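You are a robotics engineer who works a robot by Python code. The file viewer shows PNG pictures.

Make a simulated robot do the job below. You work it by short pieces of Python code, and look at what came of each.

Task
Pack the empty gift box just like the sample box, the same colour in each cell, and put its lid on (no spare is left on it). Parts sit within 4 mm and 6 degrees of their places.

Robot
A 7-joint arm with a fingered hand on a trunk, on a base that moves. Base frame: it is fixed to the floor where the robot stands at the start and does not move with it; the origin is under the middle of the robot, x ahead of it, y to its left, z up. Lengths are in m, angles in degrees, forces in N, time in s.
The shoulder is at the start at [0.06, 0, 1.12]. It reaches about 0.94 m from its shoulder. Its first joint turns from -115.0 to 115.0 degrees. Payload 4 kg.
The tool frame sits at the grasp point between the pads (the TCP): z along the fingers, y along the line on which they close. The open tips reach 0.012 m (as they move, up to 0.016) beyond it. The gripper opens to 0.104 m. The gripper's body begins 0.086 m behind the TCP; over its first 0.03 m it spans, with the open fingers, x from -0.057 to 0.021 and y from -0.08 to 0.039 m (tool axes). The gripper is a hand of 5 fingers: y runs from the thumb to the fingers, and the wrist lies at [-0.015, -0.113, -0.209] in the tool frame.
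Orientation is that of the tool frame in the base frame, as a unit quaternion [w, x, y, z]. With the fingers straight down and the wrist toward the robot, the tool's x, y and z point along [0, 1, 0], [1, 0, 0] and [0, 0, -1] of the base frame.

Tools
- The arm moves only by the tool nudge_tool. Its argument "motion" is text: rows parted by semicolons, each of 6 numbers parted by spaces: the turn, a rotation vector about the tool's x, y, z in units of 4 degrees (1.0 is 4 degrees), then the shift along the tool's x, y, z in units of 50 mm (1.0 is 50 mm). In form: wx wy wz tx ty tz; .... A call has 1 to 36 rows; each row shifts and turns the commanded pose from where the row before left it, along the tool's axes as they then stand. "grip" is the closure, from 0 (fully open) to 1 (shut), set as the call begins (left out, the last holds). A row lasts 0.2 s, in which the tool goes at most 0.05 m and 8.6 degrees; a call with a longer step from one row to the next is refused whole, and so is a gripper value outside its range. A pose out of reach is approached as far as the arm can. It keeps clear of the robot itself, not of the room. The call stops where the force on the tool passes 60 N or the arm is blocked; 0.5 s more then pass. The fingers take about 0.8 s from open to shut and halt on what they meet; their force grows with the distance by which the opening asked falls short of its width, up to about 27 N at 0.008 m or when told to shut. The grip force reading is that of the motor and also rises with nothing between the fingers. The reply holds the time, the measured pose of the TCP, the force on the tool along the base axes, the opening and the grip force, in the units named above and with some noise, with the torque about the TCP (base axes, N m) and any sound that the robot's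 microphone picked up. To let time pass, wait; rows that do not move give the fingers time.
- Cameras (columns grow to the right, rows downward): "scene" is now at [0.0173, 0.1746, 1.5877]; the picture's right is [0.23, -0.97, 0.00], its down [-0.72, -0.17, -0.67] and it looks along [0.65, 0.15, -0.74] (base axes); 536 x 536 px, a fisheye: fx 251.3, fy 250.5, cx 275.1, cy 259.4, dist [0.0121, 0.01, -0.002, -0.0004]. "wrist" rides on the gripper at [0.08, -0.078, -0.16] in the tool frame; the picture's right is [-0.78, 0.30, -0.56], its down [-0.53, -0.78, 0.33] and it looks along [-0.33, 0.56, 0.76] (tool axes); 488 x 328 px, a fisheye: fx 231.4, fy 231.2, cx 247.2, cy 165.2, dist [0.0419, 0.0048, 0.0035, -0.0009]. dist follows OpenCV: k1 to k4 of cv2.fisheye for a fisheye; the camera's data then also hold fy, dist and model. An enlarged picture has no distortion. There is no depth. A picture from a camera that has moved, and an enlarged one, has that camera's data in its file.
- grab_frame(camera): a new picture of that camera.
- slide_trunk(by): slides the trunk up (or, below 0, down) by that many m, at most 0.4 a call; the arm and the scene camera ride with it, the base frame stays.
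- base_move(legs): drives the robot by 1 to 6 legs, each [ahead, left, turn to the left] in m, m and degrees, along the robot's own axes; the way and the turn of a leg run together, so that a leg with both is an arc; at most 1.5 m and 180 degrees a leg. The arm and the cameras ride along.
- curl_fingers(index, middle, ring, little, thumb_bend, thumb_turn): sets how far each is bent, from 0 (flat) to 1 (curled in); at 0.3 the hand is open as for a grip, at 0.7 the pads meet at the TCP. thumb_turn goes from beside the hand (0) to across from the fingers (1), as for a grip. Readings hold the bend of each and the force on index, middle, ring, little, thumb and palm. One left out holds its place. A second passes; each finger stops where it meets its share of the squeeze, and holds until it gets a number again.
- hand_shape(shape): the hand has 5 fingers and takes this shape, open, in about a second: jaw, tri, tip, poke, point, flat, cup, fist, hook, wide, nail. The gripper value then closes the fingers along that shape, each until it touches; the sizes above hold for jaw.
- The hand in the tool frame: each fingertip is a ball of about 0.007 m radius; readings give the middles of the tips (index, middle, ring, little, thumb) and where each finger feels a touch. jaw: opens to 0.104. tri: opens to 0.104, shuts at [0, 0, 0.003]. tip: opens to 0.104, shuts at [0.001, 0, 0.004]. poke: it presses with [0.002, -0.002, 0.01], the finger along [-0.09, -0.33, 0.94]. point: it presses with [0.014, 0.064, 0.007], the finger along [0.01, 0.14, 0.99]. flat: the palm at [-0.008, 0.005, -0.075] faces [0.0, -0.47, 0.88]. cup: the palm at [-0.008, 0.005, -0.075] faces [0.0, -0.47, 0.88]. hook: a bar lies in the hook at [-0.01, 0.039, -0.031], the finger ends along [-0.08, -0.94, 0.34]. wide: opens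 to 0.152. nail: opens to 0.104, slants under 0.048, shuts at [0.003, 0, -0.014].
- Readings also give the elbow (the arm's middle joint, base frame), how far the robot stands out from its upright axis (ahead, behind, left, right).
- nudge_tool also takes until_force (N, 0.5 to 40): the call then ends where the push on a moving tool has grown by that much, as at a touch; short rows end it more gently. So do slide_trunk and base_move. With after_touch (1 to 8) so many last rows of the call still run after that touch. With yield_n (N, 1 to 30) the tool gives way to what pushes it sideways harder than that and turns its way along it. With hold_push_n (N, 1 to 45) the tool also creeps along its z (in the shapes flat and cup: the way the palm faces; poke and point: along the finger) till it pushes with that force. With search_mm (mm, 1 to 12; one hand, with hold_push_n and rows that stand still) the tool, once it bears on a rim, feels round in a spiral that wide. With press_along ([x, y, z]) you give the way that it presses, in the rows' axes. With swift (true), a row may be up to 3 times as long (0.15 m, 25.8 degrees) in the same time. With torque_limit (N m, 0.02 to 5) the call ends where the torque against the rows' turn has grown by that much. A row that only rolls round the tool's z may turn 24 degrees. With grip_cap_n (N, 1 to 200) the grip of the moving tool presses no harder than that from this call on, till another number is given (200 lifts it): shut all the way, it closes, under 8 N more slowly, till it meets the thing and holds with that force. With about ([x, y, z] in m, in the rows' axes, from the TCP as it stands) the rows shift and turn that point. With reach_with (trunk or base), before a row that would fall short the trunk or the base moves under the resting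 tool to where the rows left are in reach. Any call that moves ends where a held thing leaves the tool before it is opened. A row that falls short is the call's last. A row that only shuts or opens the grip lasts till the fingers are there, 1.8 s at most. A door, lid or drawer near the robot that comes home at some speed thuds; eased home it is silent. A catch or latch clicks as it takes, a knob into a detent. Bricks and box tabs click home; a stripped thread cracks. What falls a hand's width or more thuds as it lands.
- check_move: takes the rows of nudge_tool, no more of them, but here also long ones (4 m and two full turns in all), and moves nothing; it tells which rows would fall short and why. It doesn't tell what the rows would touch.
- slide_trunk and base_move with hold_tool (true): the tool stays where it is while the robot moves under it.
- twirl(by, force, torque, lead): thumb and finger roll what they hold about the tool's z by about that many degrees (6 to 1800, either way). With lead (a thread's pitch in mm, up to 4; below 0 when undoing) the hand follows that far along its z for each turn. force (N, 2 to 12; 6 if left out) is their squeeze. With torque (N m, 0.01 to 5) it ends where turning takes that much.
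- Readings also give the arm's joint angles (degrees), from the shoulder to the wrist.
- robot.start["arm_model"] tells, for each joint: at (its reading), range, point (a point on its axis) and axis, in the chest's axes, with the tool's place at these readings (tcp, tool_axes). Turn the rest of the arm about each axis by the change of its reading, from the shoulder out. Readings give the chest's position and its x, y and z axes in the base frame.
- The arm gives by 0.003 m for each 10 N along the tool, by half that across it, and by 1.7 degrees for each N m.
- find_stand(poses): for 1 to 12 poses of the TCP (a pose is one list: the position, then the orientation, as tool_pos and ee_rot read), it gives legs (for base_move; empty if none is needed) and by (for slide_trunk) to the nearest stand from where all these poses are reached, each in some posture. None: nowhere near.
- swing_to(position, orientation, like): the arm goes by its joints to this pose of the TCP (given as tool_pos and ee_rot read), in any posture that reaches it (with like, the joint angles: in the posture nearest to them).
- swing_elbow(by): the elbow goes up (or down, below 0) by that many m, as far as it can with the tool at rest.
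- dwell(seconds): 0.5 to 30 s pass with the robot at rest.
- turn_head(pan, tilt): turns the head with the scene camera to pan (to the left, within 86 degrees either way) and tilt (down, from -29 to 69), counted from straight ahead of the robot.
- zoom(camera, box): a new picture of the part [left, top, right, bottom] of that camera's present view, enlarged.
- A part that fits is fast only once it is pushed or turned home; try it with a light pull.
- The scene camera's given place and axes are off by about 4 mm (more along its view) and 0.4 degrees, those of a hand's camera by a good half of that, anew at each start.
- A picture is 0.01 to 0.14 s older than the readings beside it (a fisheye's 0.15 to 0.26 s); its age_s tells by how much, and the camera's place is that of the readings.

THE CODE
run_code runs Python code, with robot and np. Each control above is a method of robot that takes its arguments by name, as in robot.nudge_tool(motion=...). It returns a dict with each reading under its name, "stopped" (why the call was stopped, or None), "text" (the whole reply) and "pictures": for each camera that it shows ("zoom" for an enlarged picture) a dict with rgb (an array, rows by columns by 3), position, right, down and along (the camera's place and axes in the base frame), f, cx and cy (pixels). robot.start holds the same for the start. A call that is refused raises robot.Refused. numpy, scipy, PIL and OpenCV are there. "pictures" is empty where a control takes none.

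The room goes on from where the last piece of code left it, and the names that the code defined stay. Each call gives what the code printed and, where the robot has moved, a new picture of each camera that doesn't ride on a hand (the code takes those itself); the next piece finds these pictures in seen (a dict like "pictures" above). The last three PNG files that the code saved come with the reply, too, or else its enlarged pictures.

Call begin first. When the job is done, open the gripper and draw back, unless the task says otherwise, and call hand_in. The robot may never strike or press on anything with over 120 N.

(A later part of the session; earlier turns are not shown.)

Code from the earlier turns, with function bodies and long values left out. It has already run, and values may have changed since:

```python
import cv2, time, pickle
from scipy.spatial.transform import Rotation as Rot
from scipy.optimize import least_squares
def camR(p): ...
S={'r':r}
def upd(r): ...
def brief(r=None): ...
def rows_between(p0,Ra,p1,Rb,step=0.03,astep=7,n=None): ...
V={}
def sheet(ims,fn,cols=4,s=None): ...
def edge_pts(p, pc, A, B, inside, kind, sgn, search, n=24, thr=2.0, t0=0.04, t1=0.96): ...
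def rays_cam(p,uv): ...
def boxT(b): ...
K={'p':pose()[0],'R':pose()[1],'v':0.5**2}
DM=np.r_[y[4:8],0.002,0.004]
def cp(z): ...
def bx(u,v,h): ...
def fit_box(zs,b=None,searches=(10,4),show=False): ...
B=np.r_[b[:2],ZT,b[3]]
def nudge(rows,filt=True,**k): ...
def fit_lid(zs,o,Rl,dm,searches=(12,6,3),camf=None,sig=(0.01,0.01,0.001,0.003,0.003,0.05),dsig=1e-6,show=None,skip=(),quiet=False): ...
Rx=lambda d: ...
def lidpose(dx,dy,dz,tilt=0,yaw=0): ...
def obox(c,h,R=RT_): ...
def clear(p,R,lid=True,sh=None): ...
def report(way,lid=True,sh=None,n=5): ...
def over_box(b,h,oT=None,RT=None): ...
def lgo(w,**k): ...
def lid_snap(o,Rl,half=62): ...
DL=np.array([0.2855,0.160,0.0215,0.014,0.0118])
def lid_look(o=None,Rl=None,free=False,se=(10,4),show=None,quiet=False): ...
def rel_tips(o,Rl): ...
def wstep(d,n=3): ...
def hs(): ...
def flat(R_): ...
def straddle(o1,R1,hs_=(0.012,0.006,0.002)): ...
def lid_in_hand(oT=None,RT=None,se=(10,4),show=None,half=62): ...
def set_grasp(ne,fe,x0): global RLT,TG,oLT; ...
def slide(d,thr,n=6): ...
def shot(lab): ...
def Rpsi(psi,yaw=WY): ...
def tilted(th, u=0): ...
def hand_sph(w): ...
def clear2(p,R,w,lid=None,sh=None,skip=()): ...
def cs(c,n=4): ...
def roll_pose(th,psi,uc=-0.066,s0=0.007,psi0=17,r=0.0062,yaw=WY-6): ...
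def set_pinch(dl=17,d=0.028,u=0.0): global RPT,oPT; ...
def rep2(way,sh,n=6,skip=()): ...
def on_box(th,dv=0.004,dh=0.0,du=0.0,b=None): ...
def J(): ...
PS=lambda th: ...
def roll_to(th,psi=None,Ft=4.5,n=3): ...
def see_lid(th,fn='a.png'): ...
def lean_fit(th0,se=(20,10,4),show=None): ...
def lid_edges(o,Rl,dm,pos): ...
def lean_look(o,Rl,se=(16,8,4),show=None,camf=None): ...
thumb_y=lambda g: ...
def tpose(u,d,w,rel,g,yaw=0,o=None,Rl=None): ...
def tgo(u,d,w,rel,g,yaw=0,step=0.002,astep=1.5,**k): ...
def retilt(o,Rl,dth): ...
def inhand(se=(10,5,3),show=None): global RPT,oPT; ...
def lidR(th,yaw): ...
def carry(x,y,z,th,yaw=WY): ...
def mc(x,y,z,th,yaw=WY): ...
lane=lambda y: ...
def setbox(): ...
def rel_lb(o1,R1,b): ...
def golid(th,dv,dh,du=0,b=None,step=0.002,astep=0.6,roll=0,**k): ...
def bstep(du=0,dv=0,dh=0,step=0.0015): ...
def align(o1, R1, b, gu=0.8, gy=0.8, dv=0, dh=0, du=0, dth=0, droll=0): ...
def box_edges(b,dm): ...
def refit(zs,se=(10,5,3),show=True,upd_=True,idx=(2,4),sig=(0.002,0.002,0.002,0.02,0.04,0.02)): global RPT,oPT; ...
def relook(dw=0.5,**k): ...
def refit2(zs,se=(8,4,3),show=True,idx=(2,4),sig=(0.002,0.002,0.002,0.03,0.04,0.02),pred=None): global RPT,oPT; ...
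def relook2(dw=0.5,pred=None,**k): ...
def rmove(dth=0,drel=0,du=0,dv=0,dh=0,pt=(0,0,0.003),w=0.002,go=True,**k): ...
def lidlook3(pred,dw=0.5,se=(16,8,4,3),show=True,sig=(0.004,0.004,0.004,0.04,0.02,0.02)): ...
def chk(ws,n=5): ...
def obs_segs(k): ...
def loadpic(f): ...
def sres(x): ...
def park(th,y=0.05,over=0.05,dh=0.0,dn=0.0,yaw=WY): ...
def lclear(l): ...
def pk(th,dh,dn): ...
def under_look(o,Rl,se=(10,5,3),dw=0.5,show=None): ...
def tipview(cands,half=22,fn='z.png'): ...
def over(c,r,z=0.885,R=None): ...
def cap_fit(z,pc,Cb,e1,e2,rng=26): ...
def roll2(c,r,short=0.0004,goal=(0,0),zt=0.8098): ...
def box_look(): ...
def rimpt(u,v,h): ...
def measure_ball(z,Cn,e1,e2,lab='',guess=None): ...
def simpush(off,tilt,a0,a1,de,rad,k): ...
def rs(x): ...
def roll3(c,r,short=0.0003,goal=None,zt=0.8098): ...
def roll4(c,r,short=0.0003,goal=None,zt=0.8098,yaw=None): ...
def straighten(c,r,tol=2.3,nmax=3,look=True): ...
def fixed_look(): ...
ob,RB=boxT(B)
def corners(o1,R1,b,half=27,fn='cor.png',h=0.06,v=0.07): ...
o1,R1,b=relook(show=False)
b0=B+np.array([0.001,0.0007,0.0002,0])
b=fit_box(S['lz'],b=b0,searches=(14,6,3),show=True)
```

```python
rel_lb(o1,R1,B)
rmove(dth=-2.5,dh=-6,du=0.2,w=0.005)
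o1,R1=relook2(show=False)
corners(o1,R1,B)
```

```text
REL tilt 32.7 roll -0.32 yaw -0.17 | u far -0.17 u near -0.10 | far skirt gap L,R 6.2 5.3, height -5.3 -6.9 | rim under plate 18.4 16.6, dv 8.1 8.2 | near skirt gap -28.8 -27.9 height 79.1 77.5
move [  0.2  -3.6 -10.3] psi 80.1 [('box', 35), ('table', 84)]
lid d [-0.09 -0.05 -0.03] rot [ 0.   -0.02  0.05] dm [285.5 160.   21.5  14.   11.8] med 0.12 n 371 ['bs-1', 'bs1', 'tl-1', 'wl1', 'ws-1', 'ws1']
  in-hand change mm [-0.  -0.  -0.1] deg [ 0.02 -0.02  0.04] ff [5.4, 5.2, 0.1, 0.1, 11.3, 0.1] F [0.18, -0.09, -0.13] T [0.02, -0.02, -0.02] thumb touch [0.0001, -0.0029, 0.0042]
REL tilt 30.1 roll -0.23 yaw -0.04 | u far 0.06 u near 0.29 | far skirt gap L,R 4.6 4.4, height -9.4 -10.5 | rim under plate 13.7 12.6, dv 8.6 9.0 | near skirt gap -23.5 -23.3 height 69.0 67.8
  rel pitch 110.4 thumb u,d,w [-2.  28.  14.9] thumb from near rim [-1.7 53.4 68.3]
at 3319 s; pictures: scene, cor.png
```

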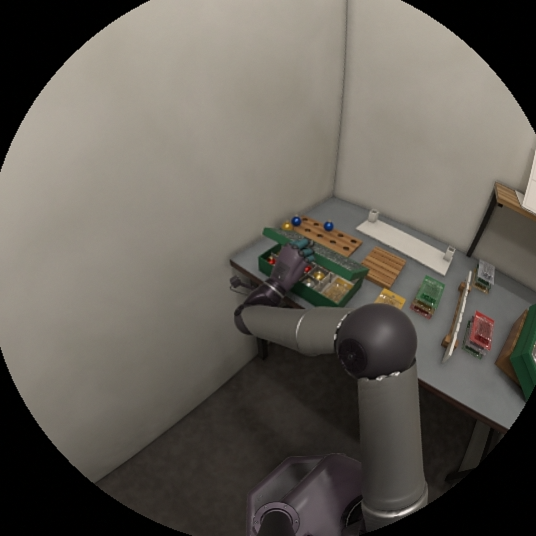

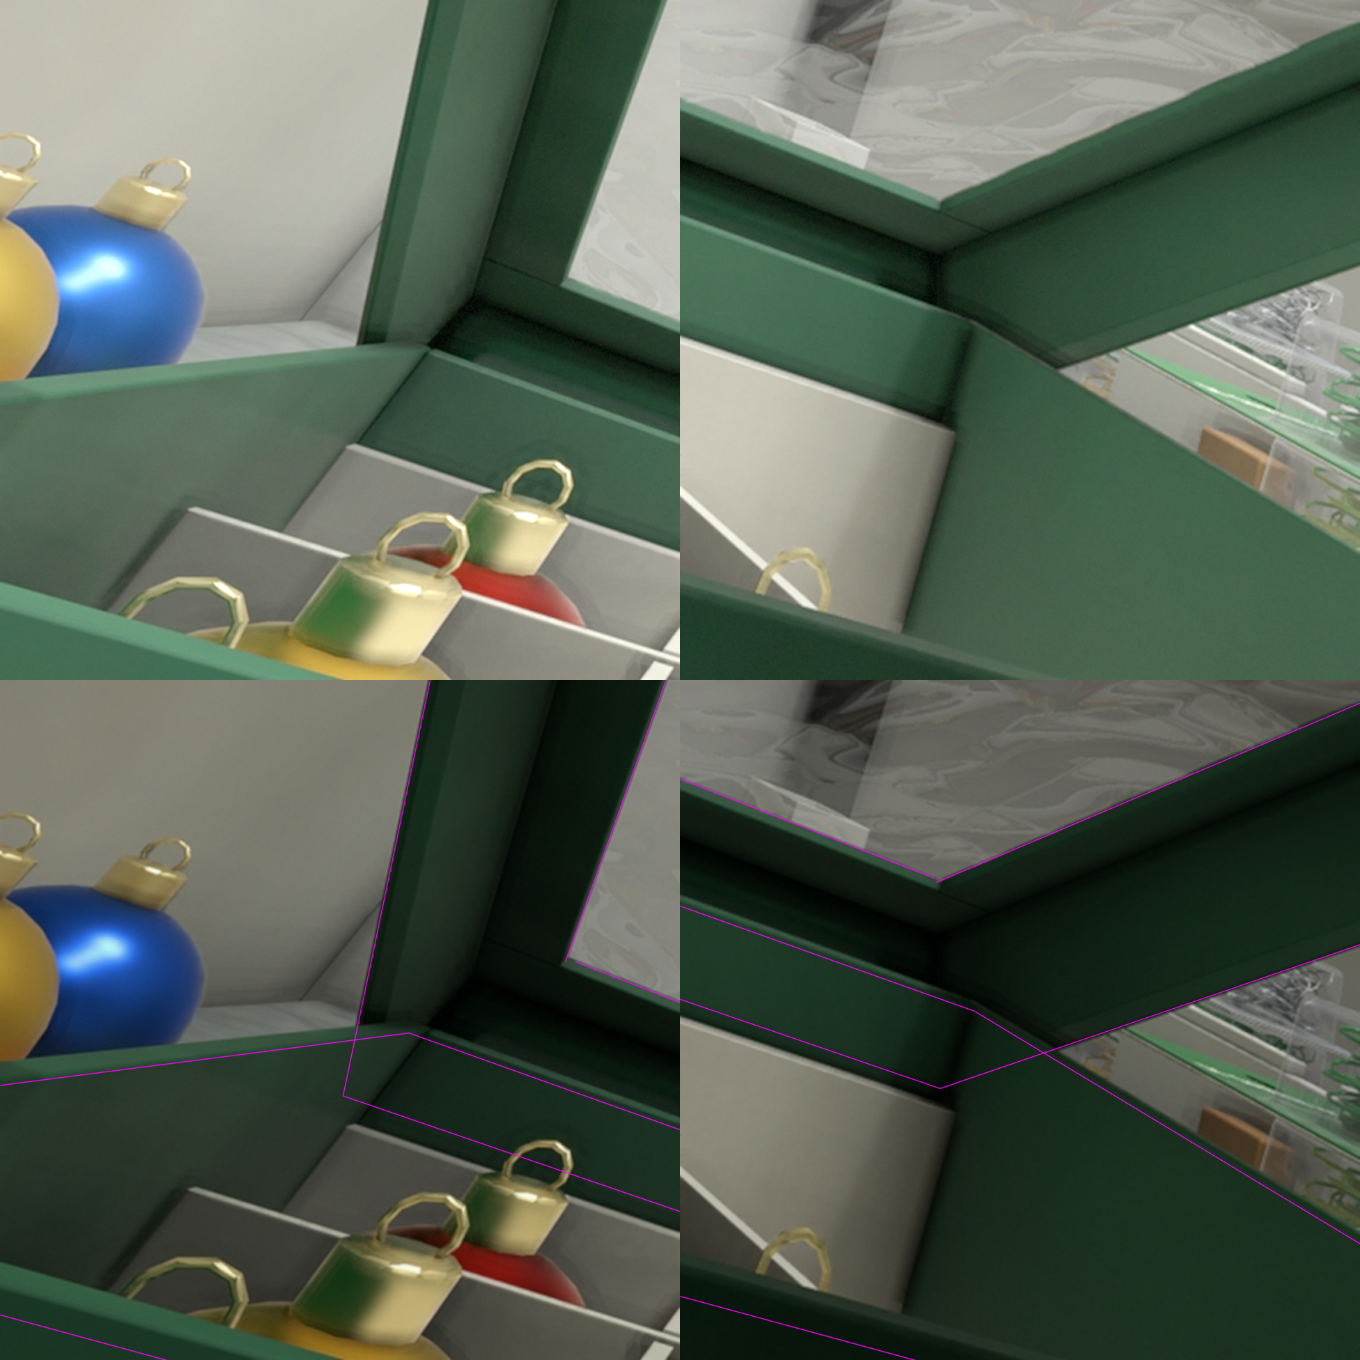

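```python
def rim_h(zs,show=None,se=14,kind='lum'):
    out=[]; ims=[]
    A,Bq=bx(-0.136,DM[1]/2-0.001,DM[2]),bx(0.13,DM[1]/2-0.001,DM[2])
    for z in zs:
        pc=cp(z); uv=edge_pts(z,pc,A,Bq,np.array([0,0,-1.]),kind,1,se,n=80,thr=1.0,t0=0.0,t1=1.0)
        if len(uv)<3: continue
        d=rays_cam(z,uv)@camR(pc).T; c=pc['position']
        t=((A-c)@RB[:,1])/(d@RB[:,1]); X=c+t[:,None]*d; q=(X-bx(0,0,DM[2]))@RB; out.append(q[:,[0,2]])
        im=np.clip((z['rgb']/255.)**0.65*300,0,255).astype(np.uint8).copy()
        for u in uv: cv2.circle(im,(int(u[0]+.5),int(u[1]+.5)),1,(255,255,0),-1)
        ims.append(im)
    q=np.concatenate(out)*1e3
    s=least_squares(lambda x:x[0]+x[1]*q[:,0]/140-q[:,1],[np.median(q[:,1]),0],loss='cauchy',f_scale=0.2)
    print('rim height vs model: L %.2f R %.2f  n %d med %.2f'%(s.x[0]-s.x[1],s.x[0]+s.x[1],len(q),np.median(abs(s.fun))))
    if show: sheet(ims,show,cols=3)
    return s.x
def rel_true(o1,R1,x):
    for s in(-1,1):
        X=bx(s*DM[0]/2,DM[1]/2,DM[2]+(x[0]+s*x[1])*1e-3); q=(X-o1)@R1; print('  side',s,'rim under plate %.1f dv %.1f'%((0.0195-q[2])*1e3,(DL[1]/2-0.002-q[1])*1e3),end=';')
    print()
x=rim_h(S['lz'],show='rim.png'); rel_true(o1,R1,x)
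r=upd(robot.dwell(seconds=0.5))
```

```text
rim height vs model: L 1.63 R 1.39  n 71 med 0.04
  side -1 rim under plate 12.3 dv 9.5;  side 1 rim under plate 11.4 dv 9.7;
at 3319 s; pictures: scene, rim.png
```

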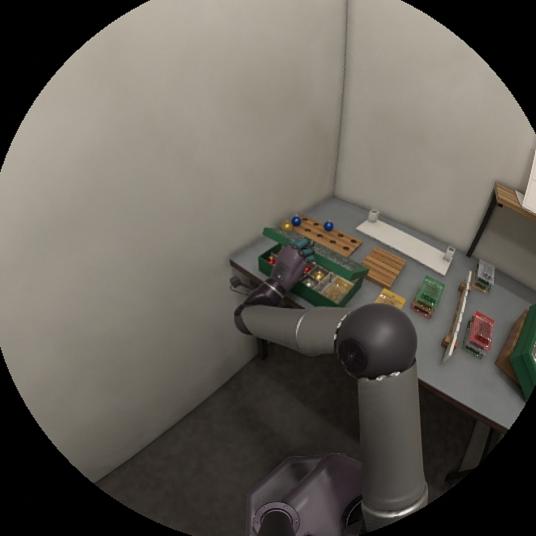

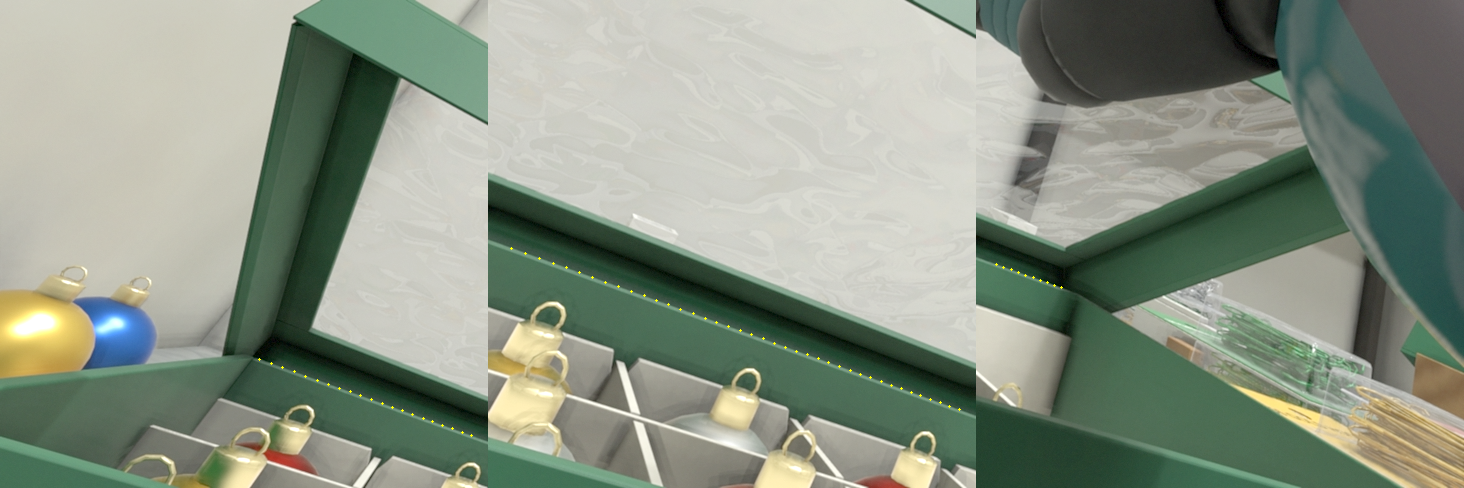

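```python
B[2]+=0.0015; ob,RB=boxT(B); setbox()
align(o1,R1,B,gu=0,gy=0,dv=-0.3,dh=-5.0,droll=-0.1)
o1,R1=relook2(show=False)
x=rim_h(S['lz'],show='rim.png'); rel_true(o1,R1,x)
print('camera over rim',(cp(S['lz'][0])['position']-bx(0,0,DM[2]))@RB*1e3)
```

```text
u 0.10 slope -0.08 move [-0.  -0.3 -5. ] [('box', 31), ('table', 83)]
lid d [-0.09  0.29 -0.27] rot [0.3  0.25 0.03] dm [285.5 160.   21.5  14.   11.8] med 0.14 n 361 ['bs-1', 'bs1', 'tl-1', 'wl1', 'ws-1', 'ws1']
  in-hand change mm [ 0.3 -0.3 -0. ] deg [-0.23  0.26  0.18] ff [5.6, 5.1, 0.0, 0.0, 11.5, 0.0] F [-0.19, -0.36, -0.4] T [-0.01, 0.03, 0.03] thumb touch [0.0001, -0.003, 0.0038]
REL tilt 30.3 roll -0.59 yaw -0.06 | u far -0.16 u near 0.51 | far skirt gap L,R 5.3 5.0, height -17.1 -20.1 | rim under plate 7.4 4.8, dv 13.3 14.4 | near skirt gap -24.5 -24.2 height 61.7 58.7
  rel pitch 110.6 thumb u,d,w [-1.4 29.4 14.9] thumb from near rim [-0.9 55.6 59.2]
rim height vs model: L -0.79 R -1.20  n 69 med 0.03
  side -1 rim under plate 8.1 dv 12.9;  side 1 rim under plate 5.8 dv 13.8;
camera over rim [ -88.5643 -195.2061   24.3102]
at 3321 s; pictures: scene, rim.png
```

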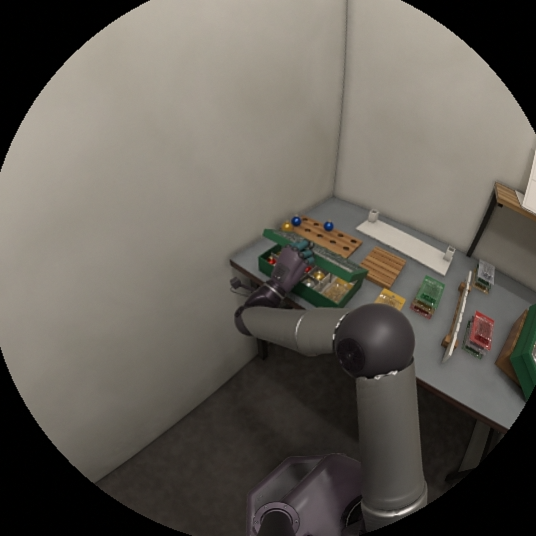

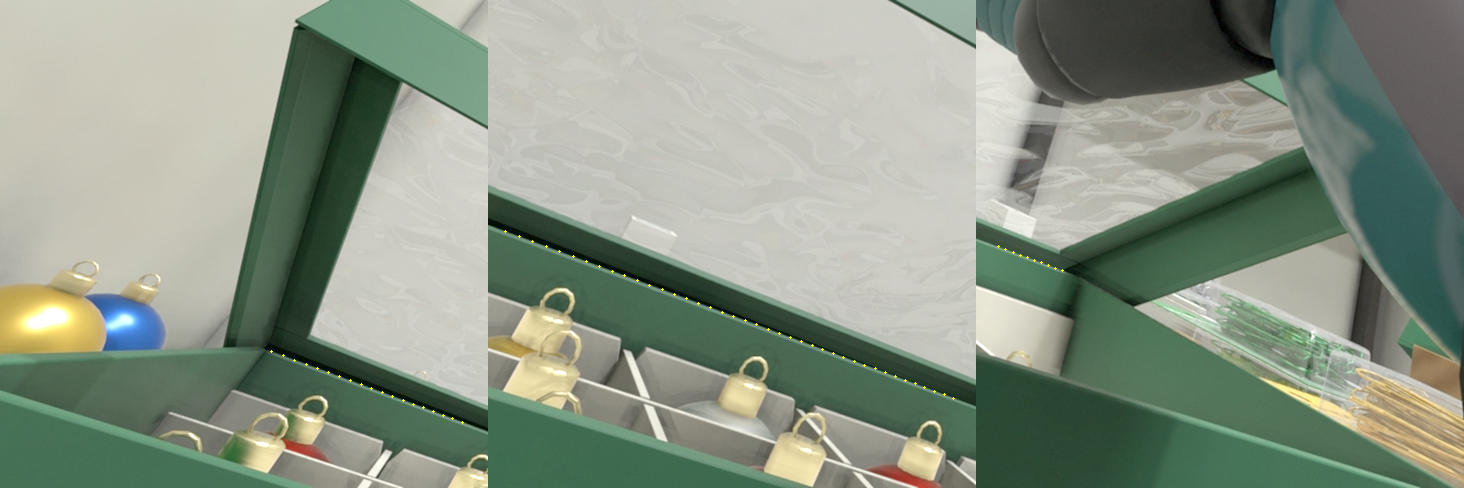

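```python
B[2]-=0.001; ob,RB=boxT(B); setbox()
align(o1,R1,B,gu=0,gy=0,dv=-0.8,dh=-3.3,droll=-0.35,dth=-2.0)
o1,R1=relook2(show=False)
x=rim_h(S['lz'],show='rim.png'); rel_true(o1,R1,x)
print('camera over rim',(cp(S['lz'][0])['position']-bx(0,0,DM[2]))@RB*1e3)
```

```text
u -0.07 slope -0.25 move [-0.1 -3.2 -6.8] [('box', 21), ('table', 73)]
lid d [-0.13  0.25 -0.01] rot [-0.19  0.16  0.08] dm [285.5 160.   21.5  14.   11.8] med 0.15 n 355 ['bs-1', 'bs1', 'tl-1', 'wl1', 'ws-1', 'ws1']
  in-hand change mm [ 0.3 -0.  -0.1] deg [-0.17 -0.19 -0.02] ff [5.5, 5.5, 0.0, 0.1, 11.5, 0.1] F [-0.13, 0.04, -0.26] T [0.03, 0.02, -0.03] thumb touch [-0.0002, -0.0036, 0.0042]
REL tilt 28.7 roll -0.15 yaw 0.11 | u far -0.26 u near 0.20 | far skirt gap L,R 4.7 5.3, height -19.2 -20.0 | rim under plate 4.9 4.5, dv 13.4 14.2 | near skirt gap -21.7 -22.3 height 55.7 55.0
  rel pitch 110.8 thumb u,d,w [-1.1 29.5 14.8] thumb from near rim [-1.  53.2 55.1]
rim height vs model: L 1.24 R 0.79  n 70 med 0.03
  side -1 rim under plate 3.8 dv 14.0;  side 1 rim under plate 3.8 dv 14.6;
camera over rim [ -88.1979 -196.5139   14.3508]
at 3323 s; pictures: scene, rim.png
```

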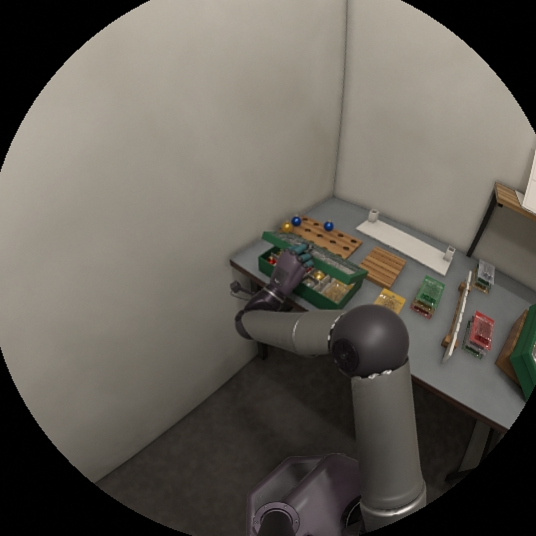

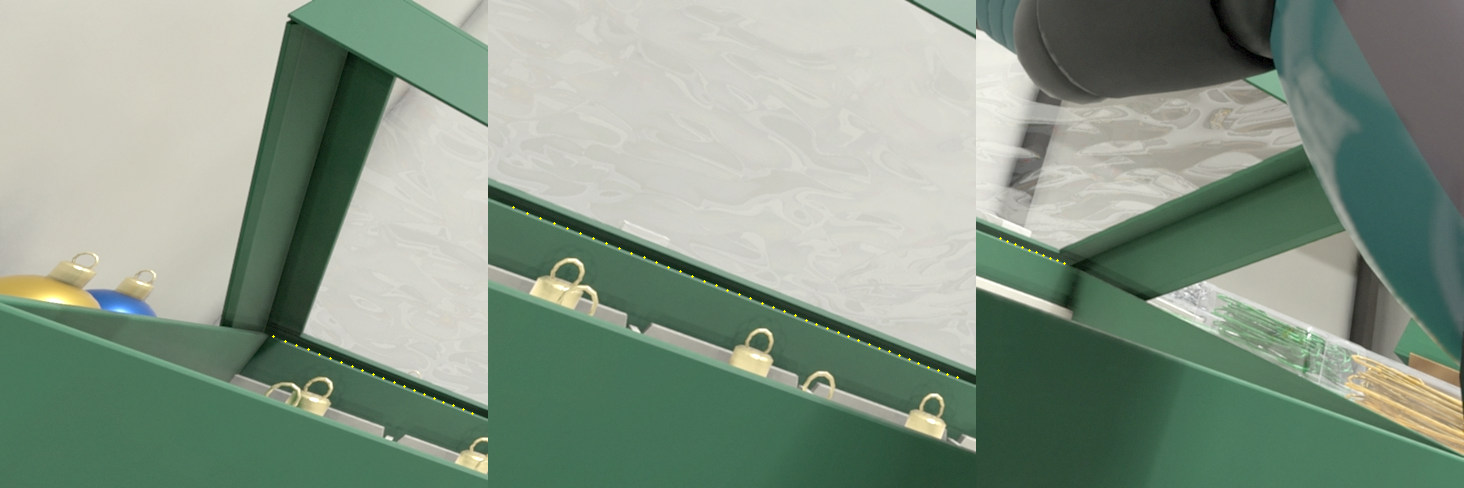

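```python
V['pre']=S['lz']; pre=(o1,R1)
r=nudge([[0,0,0,0,0,0]]*4,grip=0.92); brief()
pred=on_box(27.5,0.0145,0.0015)
o1,R1=lidlook3(pred,dw=1.0)
x=rim_h(S['lz'],show='rim.png'); rel_true(o1,R1,x)
print(S['r'].get('sound'))
```

```text
t3325 p [0.4222 0.666  0.8825] yaw -13.8 z [ 0.989  0.056 -0.137] F [0.0, 0.2, -0.7] T [0.0, -0.01, -0.01] w 0.0074 gf 0.2 ff [0.0, 0.0, 0.0, 0.1, 0.1, 0.0] stop None
lid d [3.63 0.29 2.19] rot [-0.    1.69  0.41] dm [285.5 160.   21.5  14.   11.8] med 0.2 n 330 ['bs-1', 'bs1', 'tl-1', 'wl1', 'ws-1', 'ws1']
  ff [0.0, 0.0, 0.0, 0.0, 0.1, 0.0] F [0.02, 0.06, -0.09] T [0.02, 0.02, -0.01] touch None
REL tilt 29.2 roll -0.10 yaw 0.41 | u far -0.63 u near 0.49 | far skirt gap L,R 4.7 6.7, height -23.4 -23.9 | rim under plate 1.4 1.9, dv 15.5 17.5 | near skirt gap -22.3 -24.4 height 52.7 52.2
  rel pitch 111.3 thumb u,d,w [-2.4 27.5 13.5] thumb from near rim [-2.1 52.2 51.8]
rim height vs model: L 2.82 R 2.10  n 39 med 0.53
  side -1 rim under plate -1.1 dv 16.9;  side 1 rim under plate 0.1 dv 18.6;
None
at 3326 s; pictures: scene, rel.png, rim.png
```

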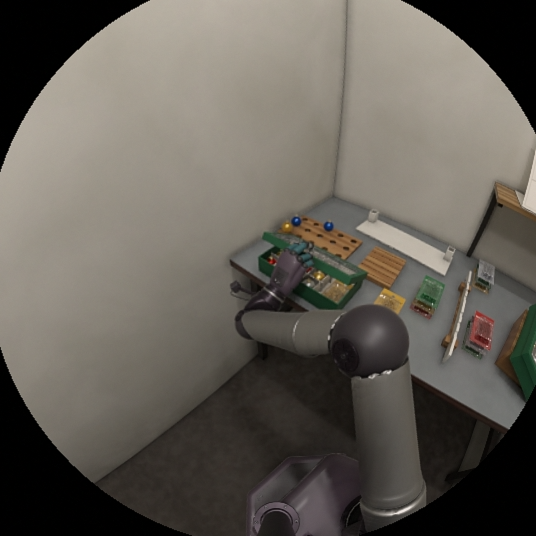

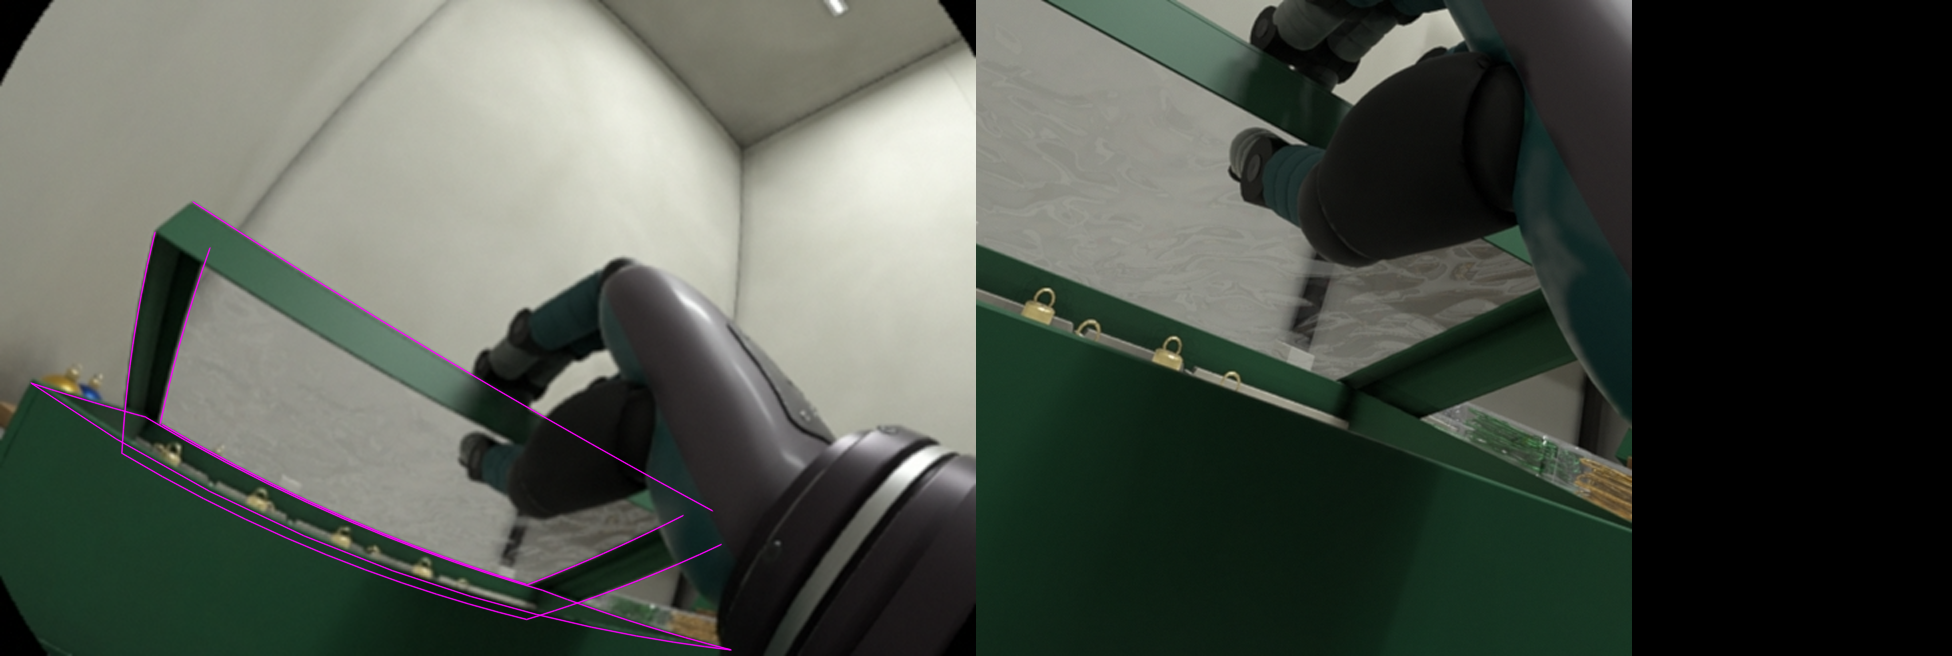

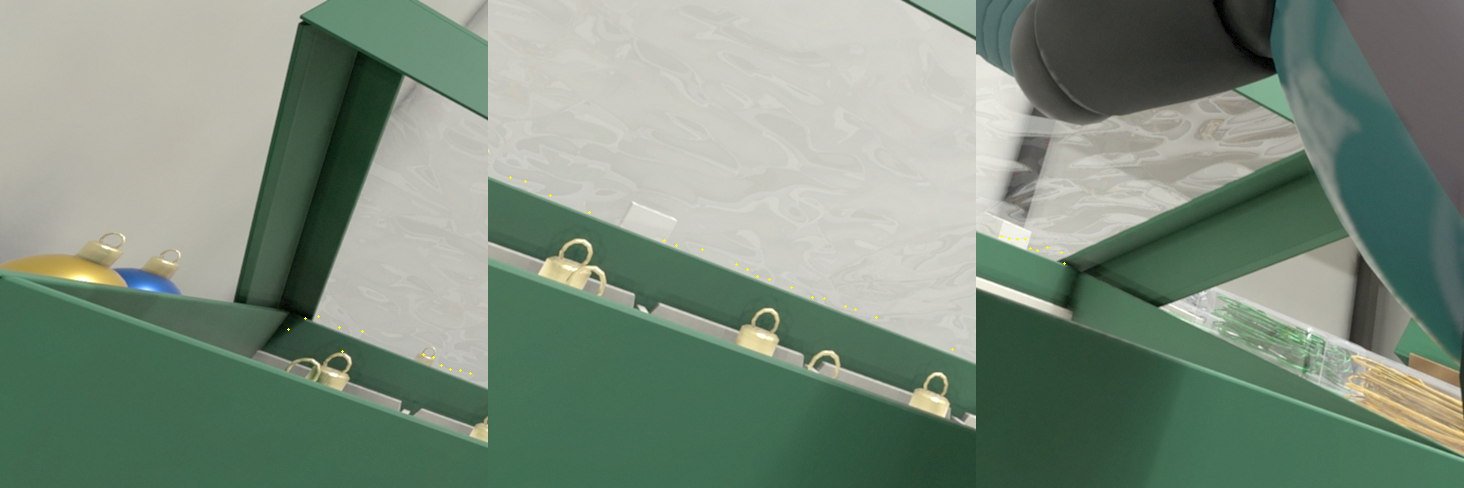

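```python
print(S['r']['fingertips'], S['r'].get('finger bends'), [k for k in S['r'].keys()])
S['lskip']=('bl1','wl1')
o1b,R1b,_=fit_lid(S['lz'],o1,R1,DL,sig=(0.004,0.004,0.004,0.04,0.02,0.02),searches=(6,3),skip=S['lskip']); rel_lb(o1b,R1b,B)
```

```text
[[0.0093, 0.0093, 0.0039], [-0.0088, 0.0085, 0.004], [-0.0248, -0.0039, -0.0649], [-0.0363, -0.0056, -0.069], [0.0006, -0.0121, 0.003]] None ['stopped', 'text', 'time', 'tool_pos', 'ee_rot', 'wrist_force', 'mean force', 'torque', 'gripper_width', 'gripper_force', 'shape', 'bend', 'finger forces', 'fingertips', 'joint angles', 'elbow', 'trunk travel left (down, up)', 'robot x, y, heading', 'stands out', 'chest position', 'chest axes', 'head pan, tilt', 'pictures']
lid d [ 0.21  0.12 -0.19] rot [-0.05  0.56 -0.19] dm [285.5 160.   21.5  14.   11.8] med 0.14 n 278 ['bs-1', 'bs1', 'tl-1', 'ws-1', 'ws1']
REL tilt 29.8 roll -0.09 yaw 0.22 | u far -0.51 u near 0.15 | far skirt gap L,R 5.0 6.1, height -24.3 -24.7 | rim under plate 0.9 1.1, dv 16.4 17.6 | near skirt gap -23.4 -24.5 height 53.1 52.7
at 3326 s; pictures: none, as the robot has not moved
```

```python
def thumb_cap(g):
    w=0.104*(1-g); k=w/0.07; h=w/2+0.007
    return np.array([(0,-h,0.003),(0,-0.021-0.024*k,-0.015),(0,-0.034-0.012*k,-0.046),(0,-0.032,-0.07)]),np.array([0.007,0.009,0.012,0.018])
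def side(p,R,g,o,Rl,txt=''):
    im=np.full((520,1000,3),255,np.uint8); sc=3000
    P=lambda X:(int(560+((X-ob)@RB[:,1])*sc),int(500-((X-ob)[2])*sc))
    for v in(-1,1):
        cv2.rectangle(im,P(bx(0,v*DM[1]/2,0)),P(bx(0,v*(DM[1]/2-0.0023),DM[2])),(0,120,0),-1)
    for v in(-0.05,0,0.05): cv2.circle(im,P(bx(0,v,0.0235)),int(0.0205*sc),(200,0,0),1); cv2.line(im,P(bx(0,v,0.044)),P(bx(0,v,0.054)),(200,150,0),8)
    f=lambda v,w:P(o+Rl@np.array([0,v,w]))
    cv2.polylines(im,[np.array([f(-0.08,0),f(-0.08,0.0215),f(0.08,0.0215),f(0.08,0),f(0.078,0),f(0.078,0.0195),f(-0.078,0.0195),f(-0.078,0)])],True,(0,160,0),1)
    C,r=hand_sph(0.104*(1-g))
    for c,rr in zip(C,r): cv2.circle(im,P(p+R@c),int(rr*sc),(90,90,90),1)
    C,r=thumb_cap(g)
    for i in range(3):
        for t in np.linspace(0,1,8): cv2.circle(im,P(p+R@(C[i]*(1-t)+C[i+1]*t)),int((r[i]*(1-t)+r[i+1]*t)*sc),(0,0,200),1)
    cv2.putText(im,txt,(600,30),0,0.7,(0,0,0),1); return im
def lid_on(th,dv): 
    Rl=RB@Rx(-th); return bx(0,DM[1]/2,DM[2])-Rl@np.array([0,DL[1]/2-0.002-dv,0.0195]),Rl
def plan(psi,g,tipv,tiph):
    cur=np.degrees(np.arccos(-K['R'][2,2])); R=Rot.from_rotvec(RB[:,0]*np.radians(psi-cur)).as_matrix()@K['R']
    tip=thumb_cap(g)[0][0]; return bx(-0.002,-DM[1]/2+tipv,DM[2]+tiph)-R@tip,R
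ims=[side(K['p'],K['R'],0.92,o1b,R1b,'now')]
ims.append(side(*plan(82,0.4,0.048,0.034),0.4,*lid_on(21,0.017),'g .4'))
ims.append(side(*plan(75,0.4,0.02,0.012),0.4,*lid_on(15,0.017),'g .4 psi 75'))
ims.append(side(*plan(75,0.2,0.02,0.008),0.2,*lid_on(13,0.017),'g .2 psi 75'))
sheet(ims,'side.png',cols=2)
r=upd(robot.dwell(seconds=0.5))
```

```text
at 3326 s; pictures: scene, side.png
```

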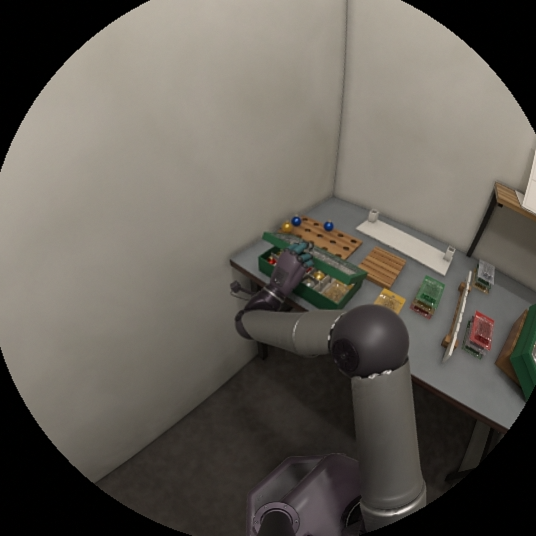

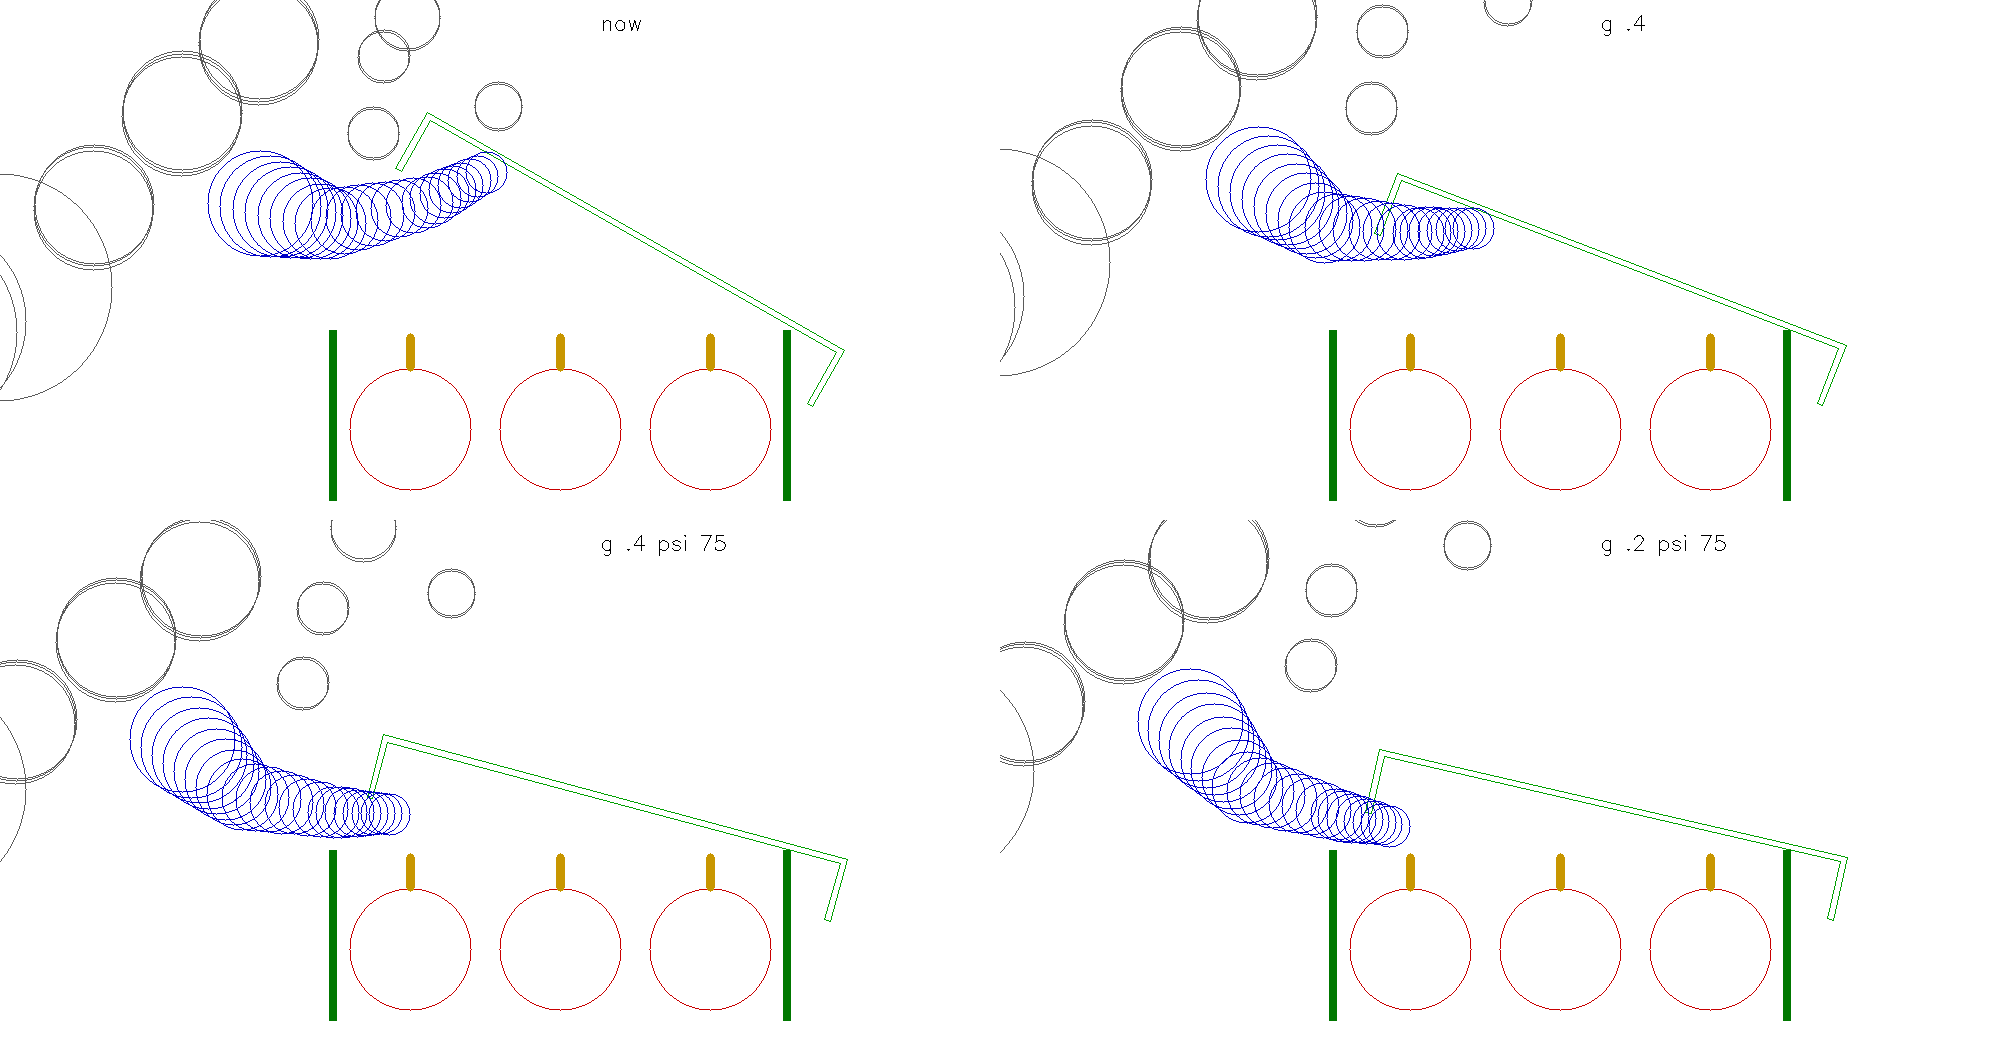

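```python
G=0.92; lo=(o1b,R1b)
def lstate(o,Rl):
    Rr=RB.T@Rl; th=np.degrees(np.arctan2(-Rr[2,1],Rr[2,2])); q=(bx(0,DM[1]/2,DM[2])-o)@Rl; return th,DL[1]/2-0.002-q[1]
def llook(dth=0,ddv=0,show=False,dw=0.5,se=(20,10,4,3)):
    global lo
    th,dv=lstate(*lo); lo=lidlook3(lid_on(th+dth,dv+ddv*1e-3),dw=dw,show=show,se=se); return lo
def gstep(g,dv,dh):
    global G
    d=RB@np.array([0,dv,dh])*1e-3; rows=rows_between(K['p'],K['R'],K['p']+d,K['R'],0.0015,1)
    r=nudge(rows,grip=g); G=g
    if r['stopped']: print('STOP',r['stopped'])
gstep(0.86,-1.5,0.5); llook(-1.2)
gstep(0.80,-1.5,0.5); llook(-1.2,show=True)
```

```text
lid d [-0.04 -0.26  0.16] rot [ 0.11 -0.38  0.22] dm [285.5 160.   21.5  14.   11.8] med 0.11 n 285 ['bs-1', 'bs1', 'tl-1', 'ws-1', 'ws1']
  ff [0.0, 0.0, 0.0, 0.0, 0.2, 0.1] F [0.07, 0.32, 0.05] T [0.0, -0.01, 0.0] touch None
REL tilt 28.2 roll -0.09 yaw 0.22 | u far -0.07 u near 0.58 | far skirt gap L,R 5.2 6.4, height -24.4 -24.8 | rim under plate 0.5 0.6, dv 16.2 17.3 | near skirt gap -21.6 -22.7 height 49.2 48.8
  rel pitch 110.3 thumb u,d,w [-2.1 26.9 11.1] thumb from near rim [-1.6 49.3 47.1]
lid d [ 0.37 -0.84 -0.08] rot [0.12 0.28 0.23] dm [285.5 160.   21.5  14.   11.8] med 0.12 n 273 ['bs-1', 'bs1', 'tl-1', 'ws-1', 'ws1']
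  ff [0.0, 0.0, 0.0, 0.0, 0.2, 0.0] F [0.4, -0.13, -0.18] T [0.0, -0.03, 0.04] touch None
REL tilt 27.2 roll -0.14 yaw 0.23 | u far 0.49 u near 1.22 | far skirt gap L,R 5.6 6.8, height -25.0 -25.7 | rim under plate -0.2 -0.3, dv 16.5 17.8 | near skirt gap -20.8 -21.9 height 46.4 45.7
  rel pitch 109.4 thumb u,d,w [-1.  25.4  8.7] thumb from near rim [ 0.2 46.2 43. ]
at 3330 s; pictures: scene, rel.png
```

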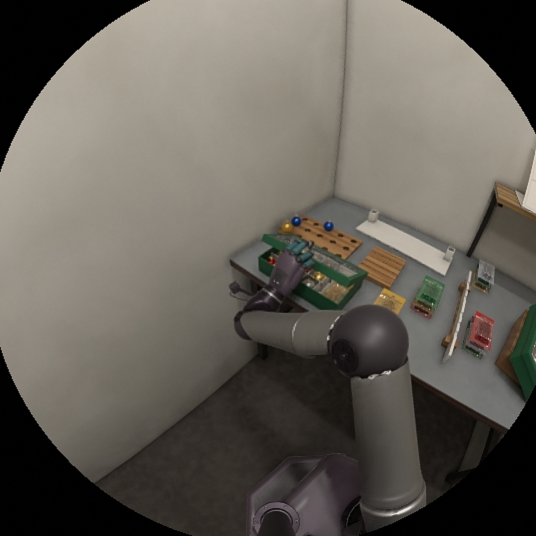

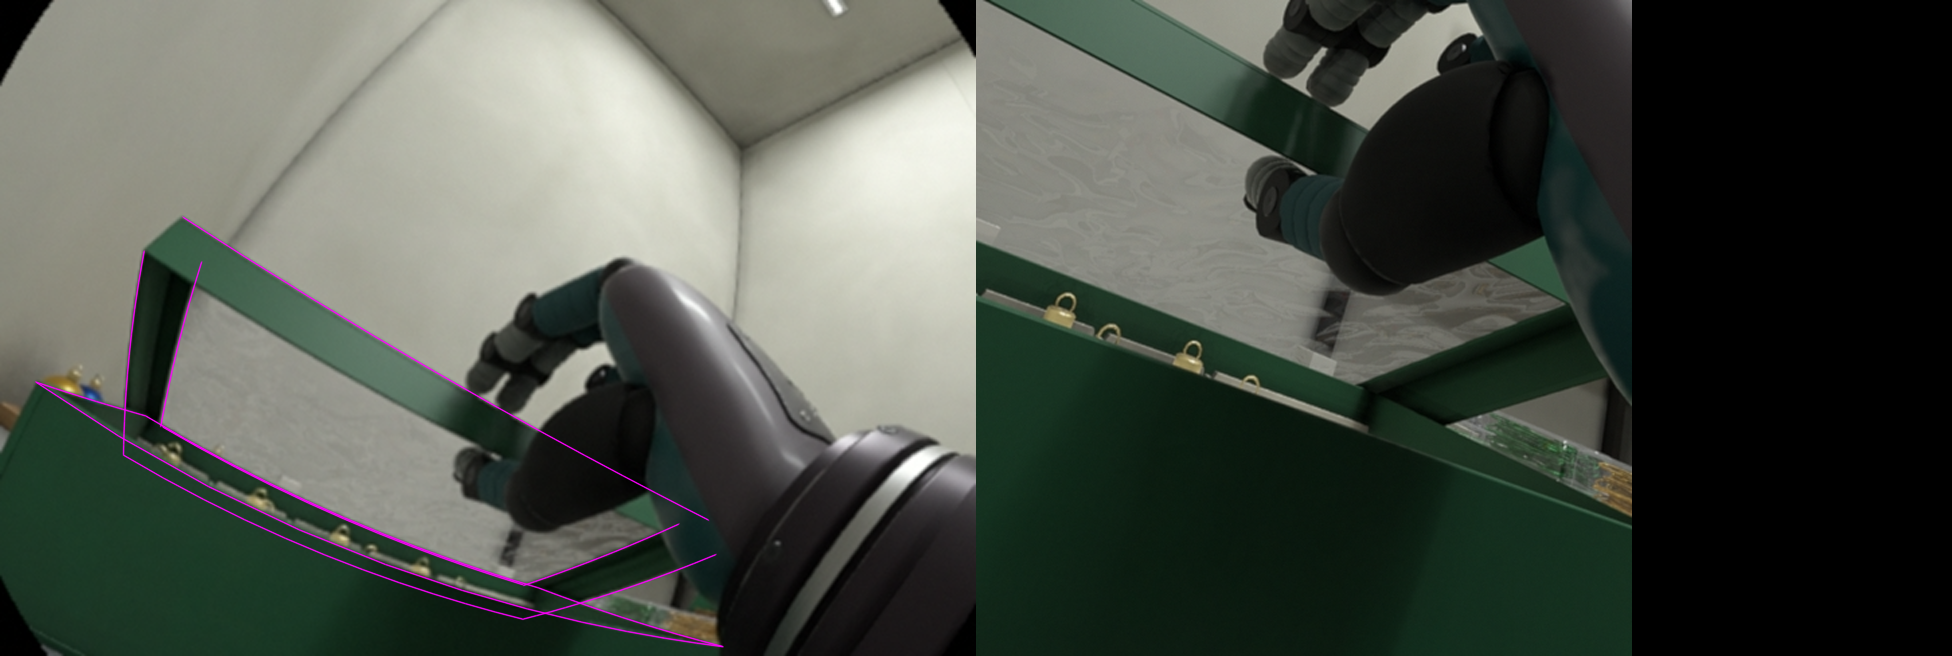

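```python
def gstep(g,dv,dh,du=0):
    global G
    d=RB@np.array([du,dv,dh])*1e-3; rows=rows_between(K['p'],K['R'],K['p']+d,K['R'],0.0015,1)
    r=nudge(rows,grip=g); G=g
    if r['stopped']: print('STOP',r['stopped'])
gstep(0.73,-1.3,0.5,-0.8); llook(-1.0)
gstep(0.66,-1.3,0.5,-0.5); llook(-1.0)
gstep(0.59,-1.3,0.5,-0.3); llook(-1.0,show=True)
```

```text
lid d [ 0.61 -0.4   0.11] rot [ 0.07 -0.42  0.14] dm [285.5 160.   21.5  14.   11.8] med 0.13 n 276 ['bs-1', 'bs1', 'tl-1', 'ws-1', 'ws1']
  ff [0.0, 0.0, 0.0, 0.1, 0.3, 0.1] F [-0.13, 0.1, 0.11] T [0.0, -0.03, 0.04] touch None
REL tilt 25.8 roll -0.04 yaw 0.14 | u far 0.24 u near 0.64 | far skirt gap L,R 7.2 8.0, height -24.3 -24.6 | rim under plate 0.7 0.9, dv 17.1 17.8 | near skirt gap -20.6 -21.3 height 43.6 43.4
  rel pitch 108.0 thumb u,d,w [-3.2 25.   8. ] thumb from near rim [-2.6 45.2 40.7]
lid d [ 0.76 -0.42  0.16] rot [0.11 0.02 0.06] dm [285.5 160.   21.5  14.   11.8] med 0.15 n 253 ['bs-1', 'bs1', 'tl-1', 'ws-1', 'ws1']
  ff [0.0, 0.1, 0.0, 0.0, 0.1, 0.0] F [-0.49, 0.18, -0.1] T [0.01, -0.03, -0.01] touch None
REL tilt 24.8 roll -0.11 yaw 0.06 | u far 0.33 u near 0.60 | far skirt gap L,R 8.3 8.6, height -24.6 -25.2 | rim under plate 0.6 0.3, dv 17.8 18.3 | near skirt gap -20.5 -20.8 height 40.9 40.3
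  rel pitch 107.0 thumb u,d,w [-2.5 24.4  6.7] thumb from near rim [-1.9 43.8 37.3]
lid d [0.35 0.12 0.64] rot [ 0.08 -0.06 -0.04] dm [285.5 160.   21.5  14.   11.8] med 0.1 n 240 ['bs-1', 'bs1', 'tl-1', 'ws-1', 'ws1']
  ff [0.1, 0.0, 0.0, 0.0, 0.1, 0.0] F [-0.04, -0.09, -0.05] T [-0.02, 0.02, 0.0] touch None
REL tilt 23.8 roll -0.08 yaw -0.04 | u far -0.09 u near -0.11 | far skirt gap L,R 9.1 9.0, height -24.2 -24.6 | rim under plate 1.0 0.6, dv 18.1 18.1 | near skirt gap -20.2 -20.0 height 38.6 38.2
  rel pitch 105.9 thumb u,d,w [-3.7 22.9  3.8] thumb from near rim [-3.8 40.8 33.5]
at 3333 s; pictures: scene, rel.png
```

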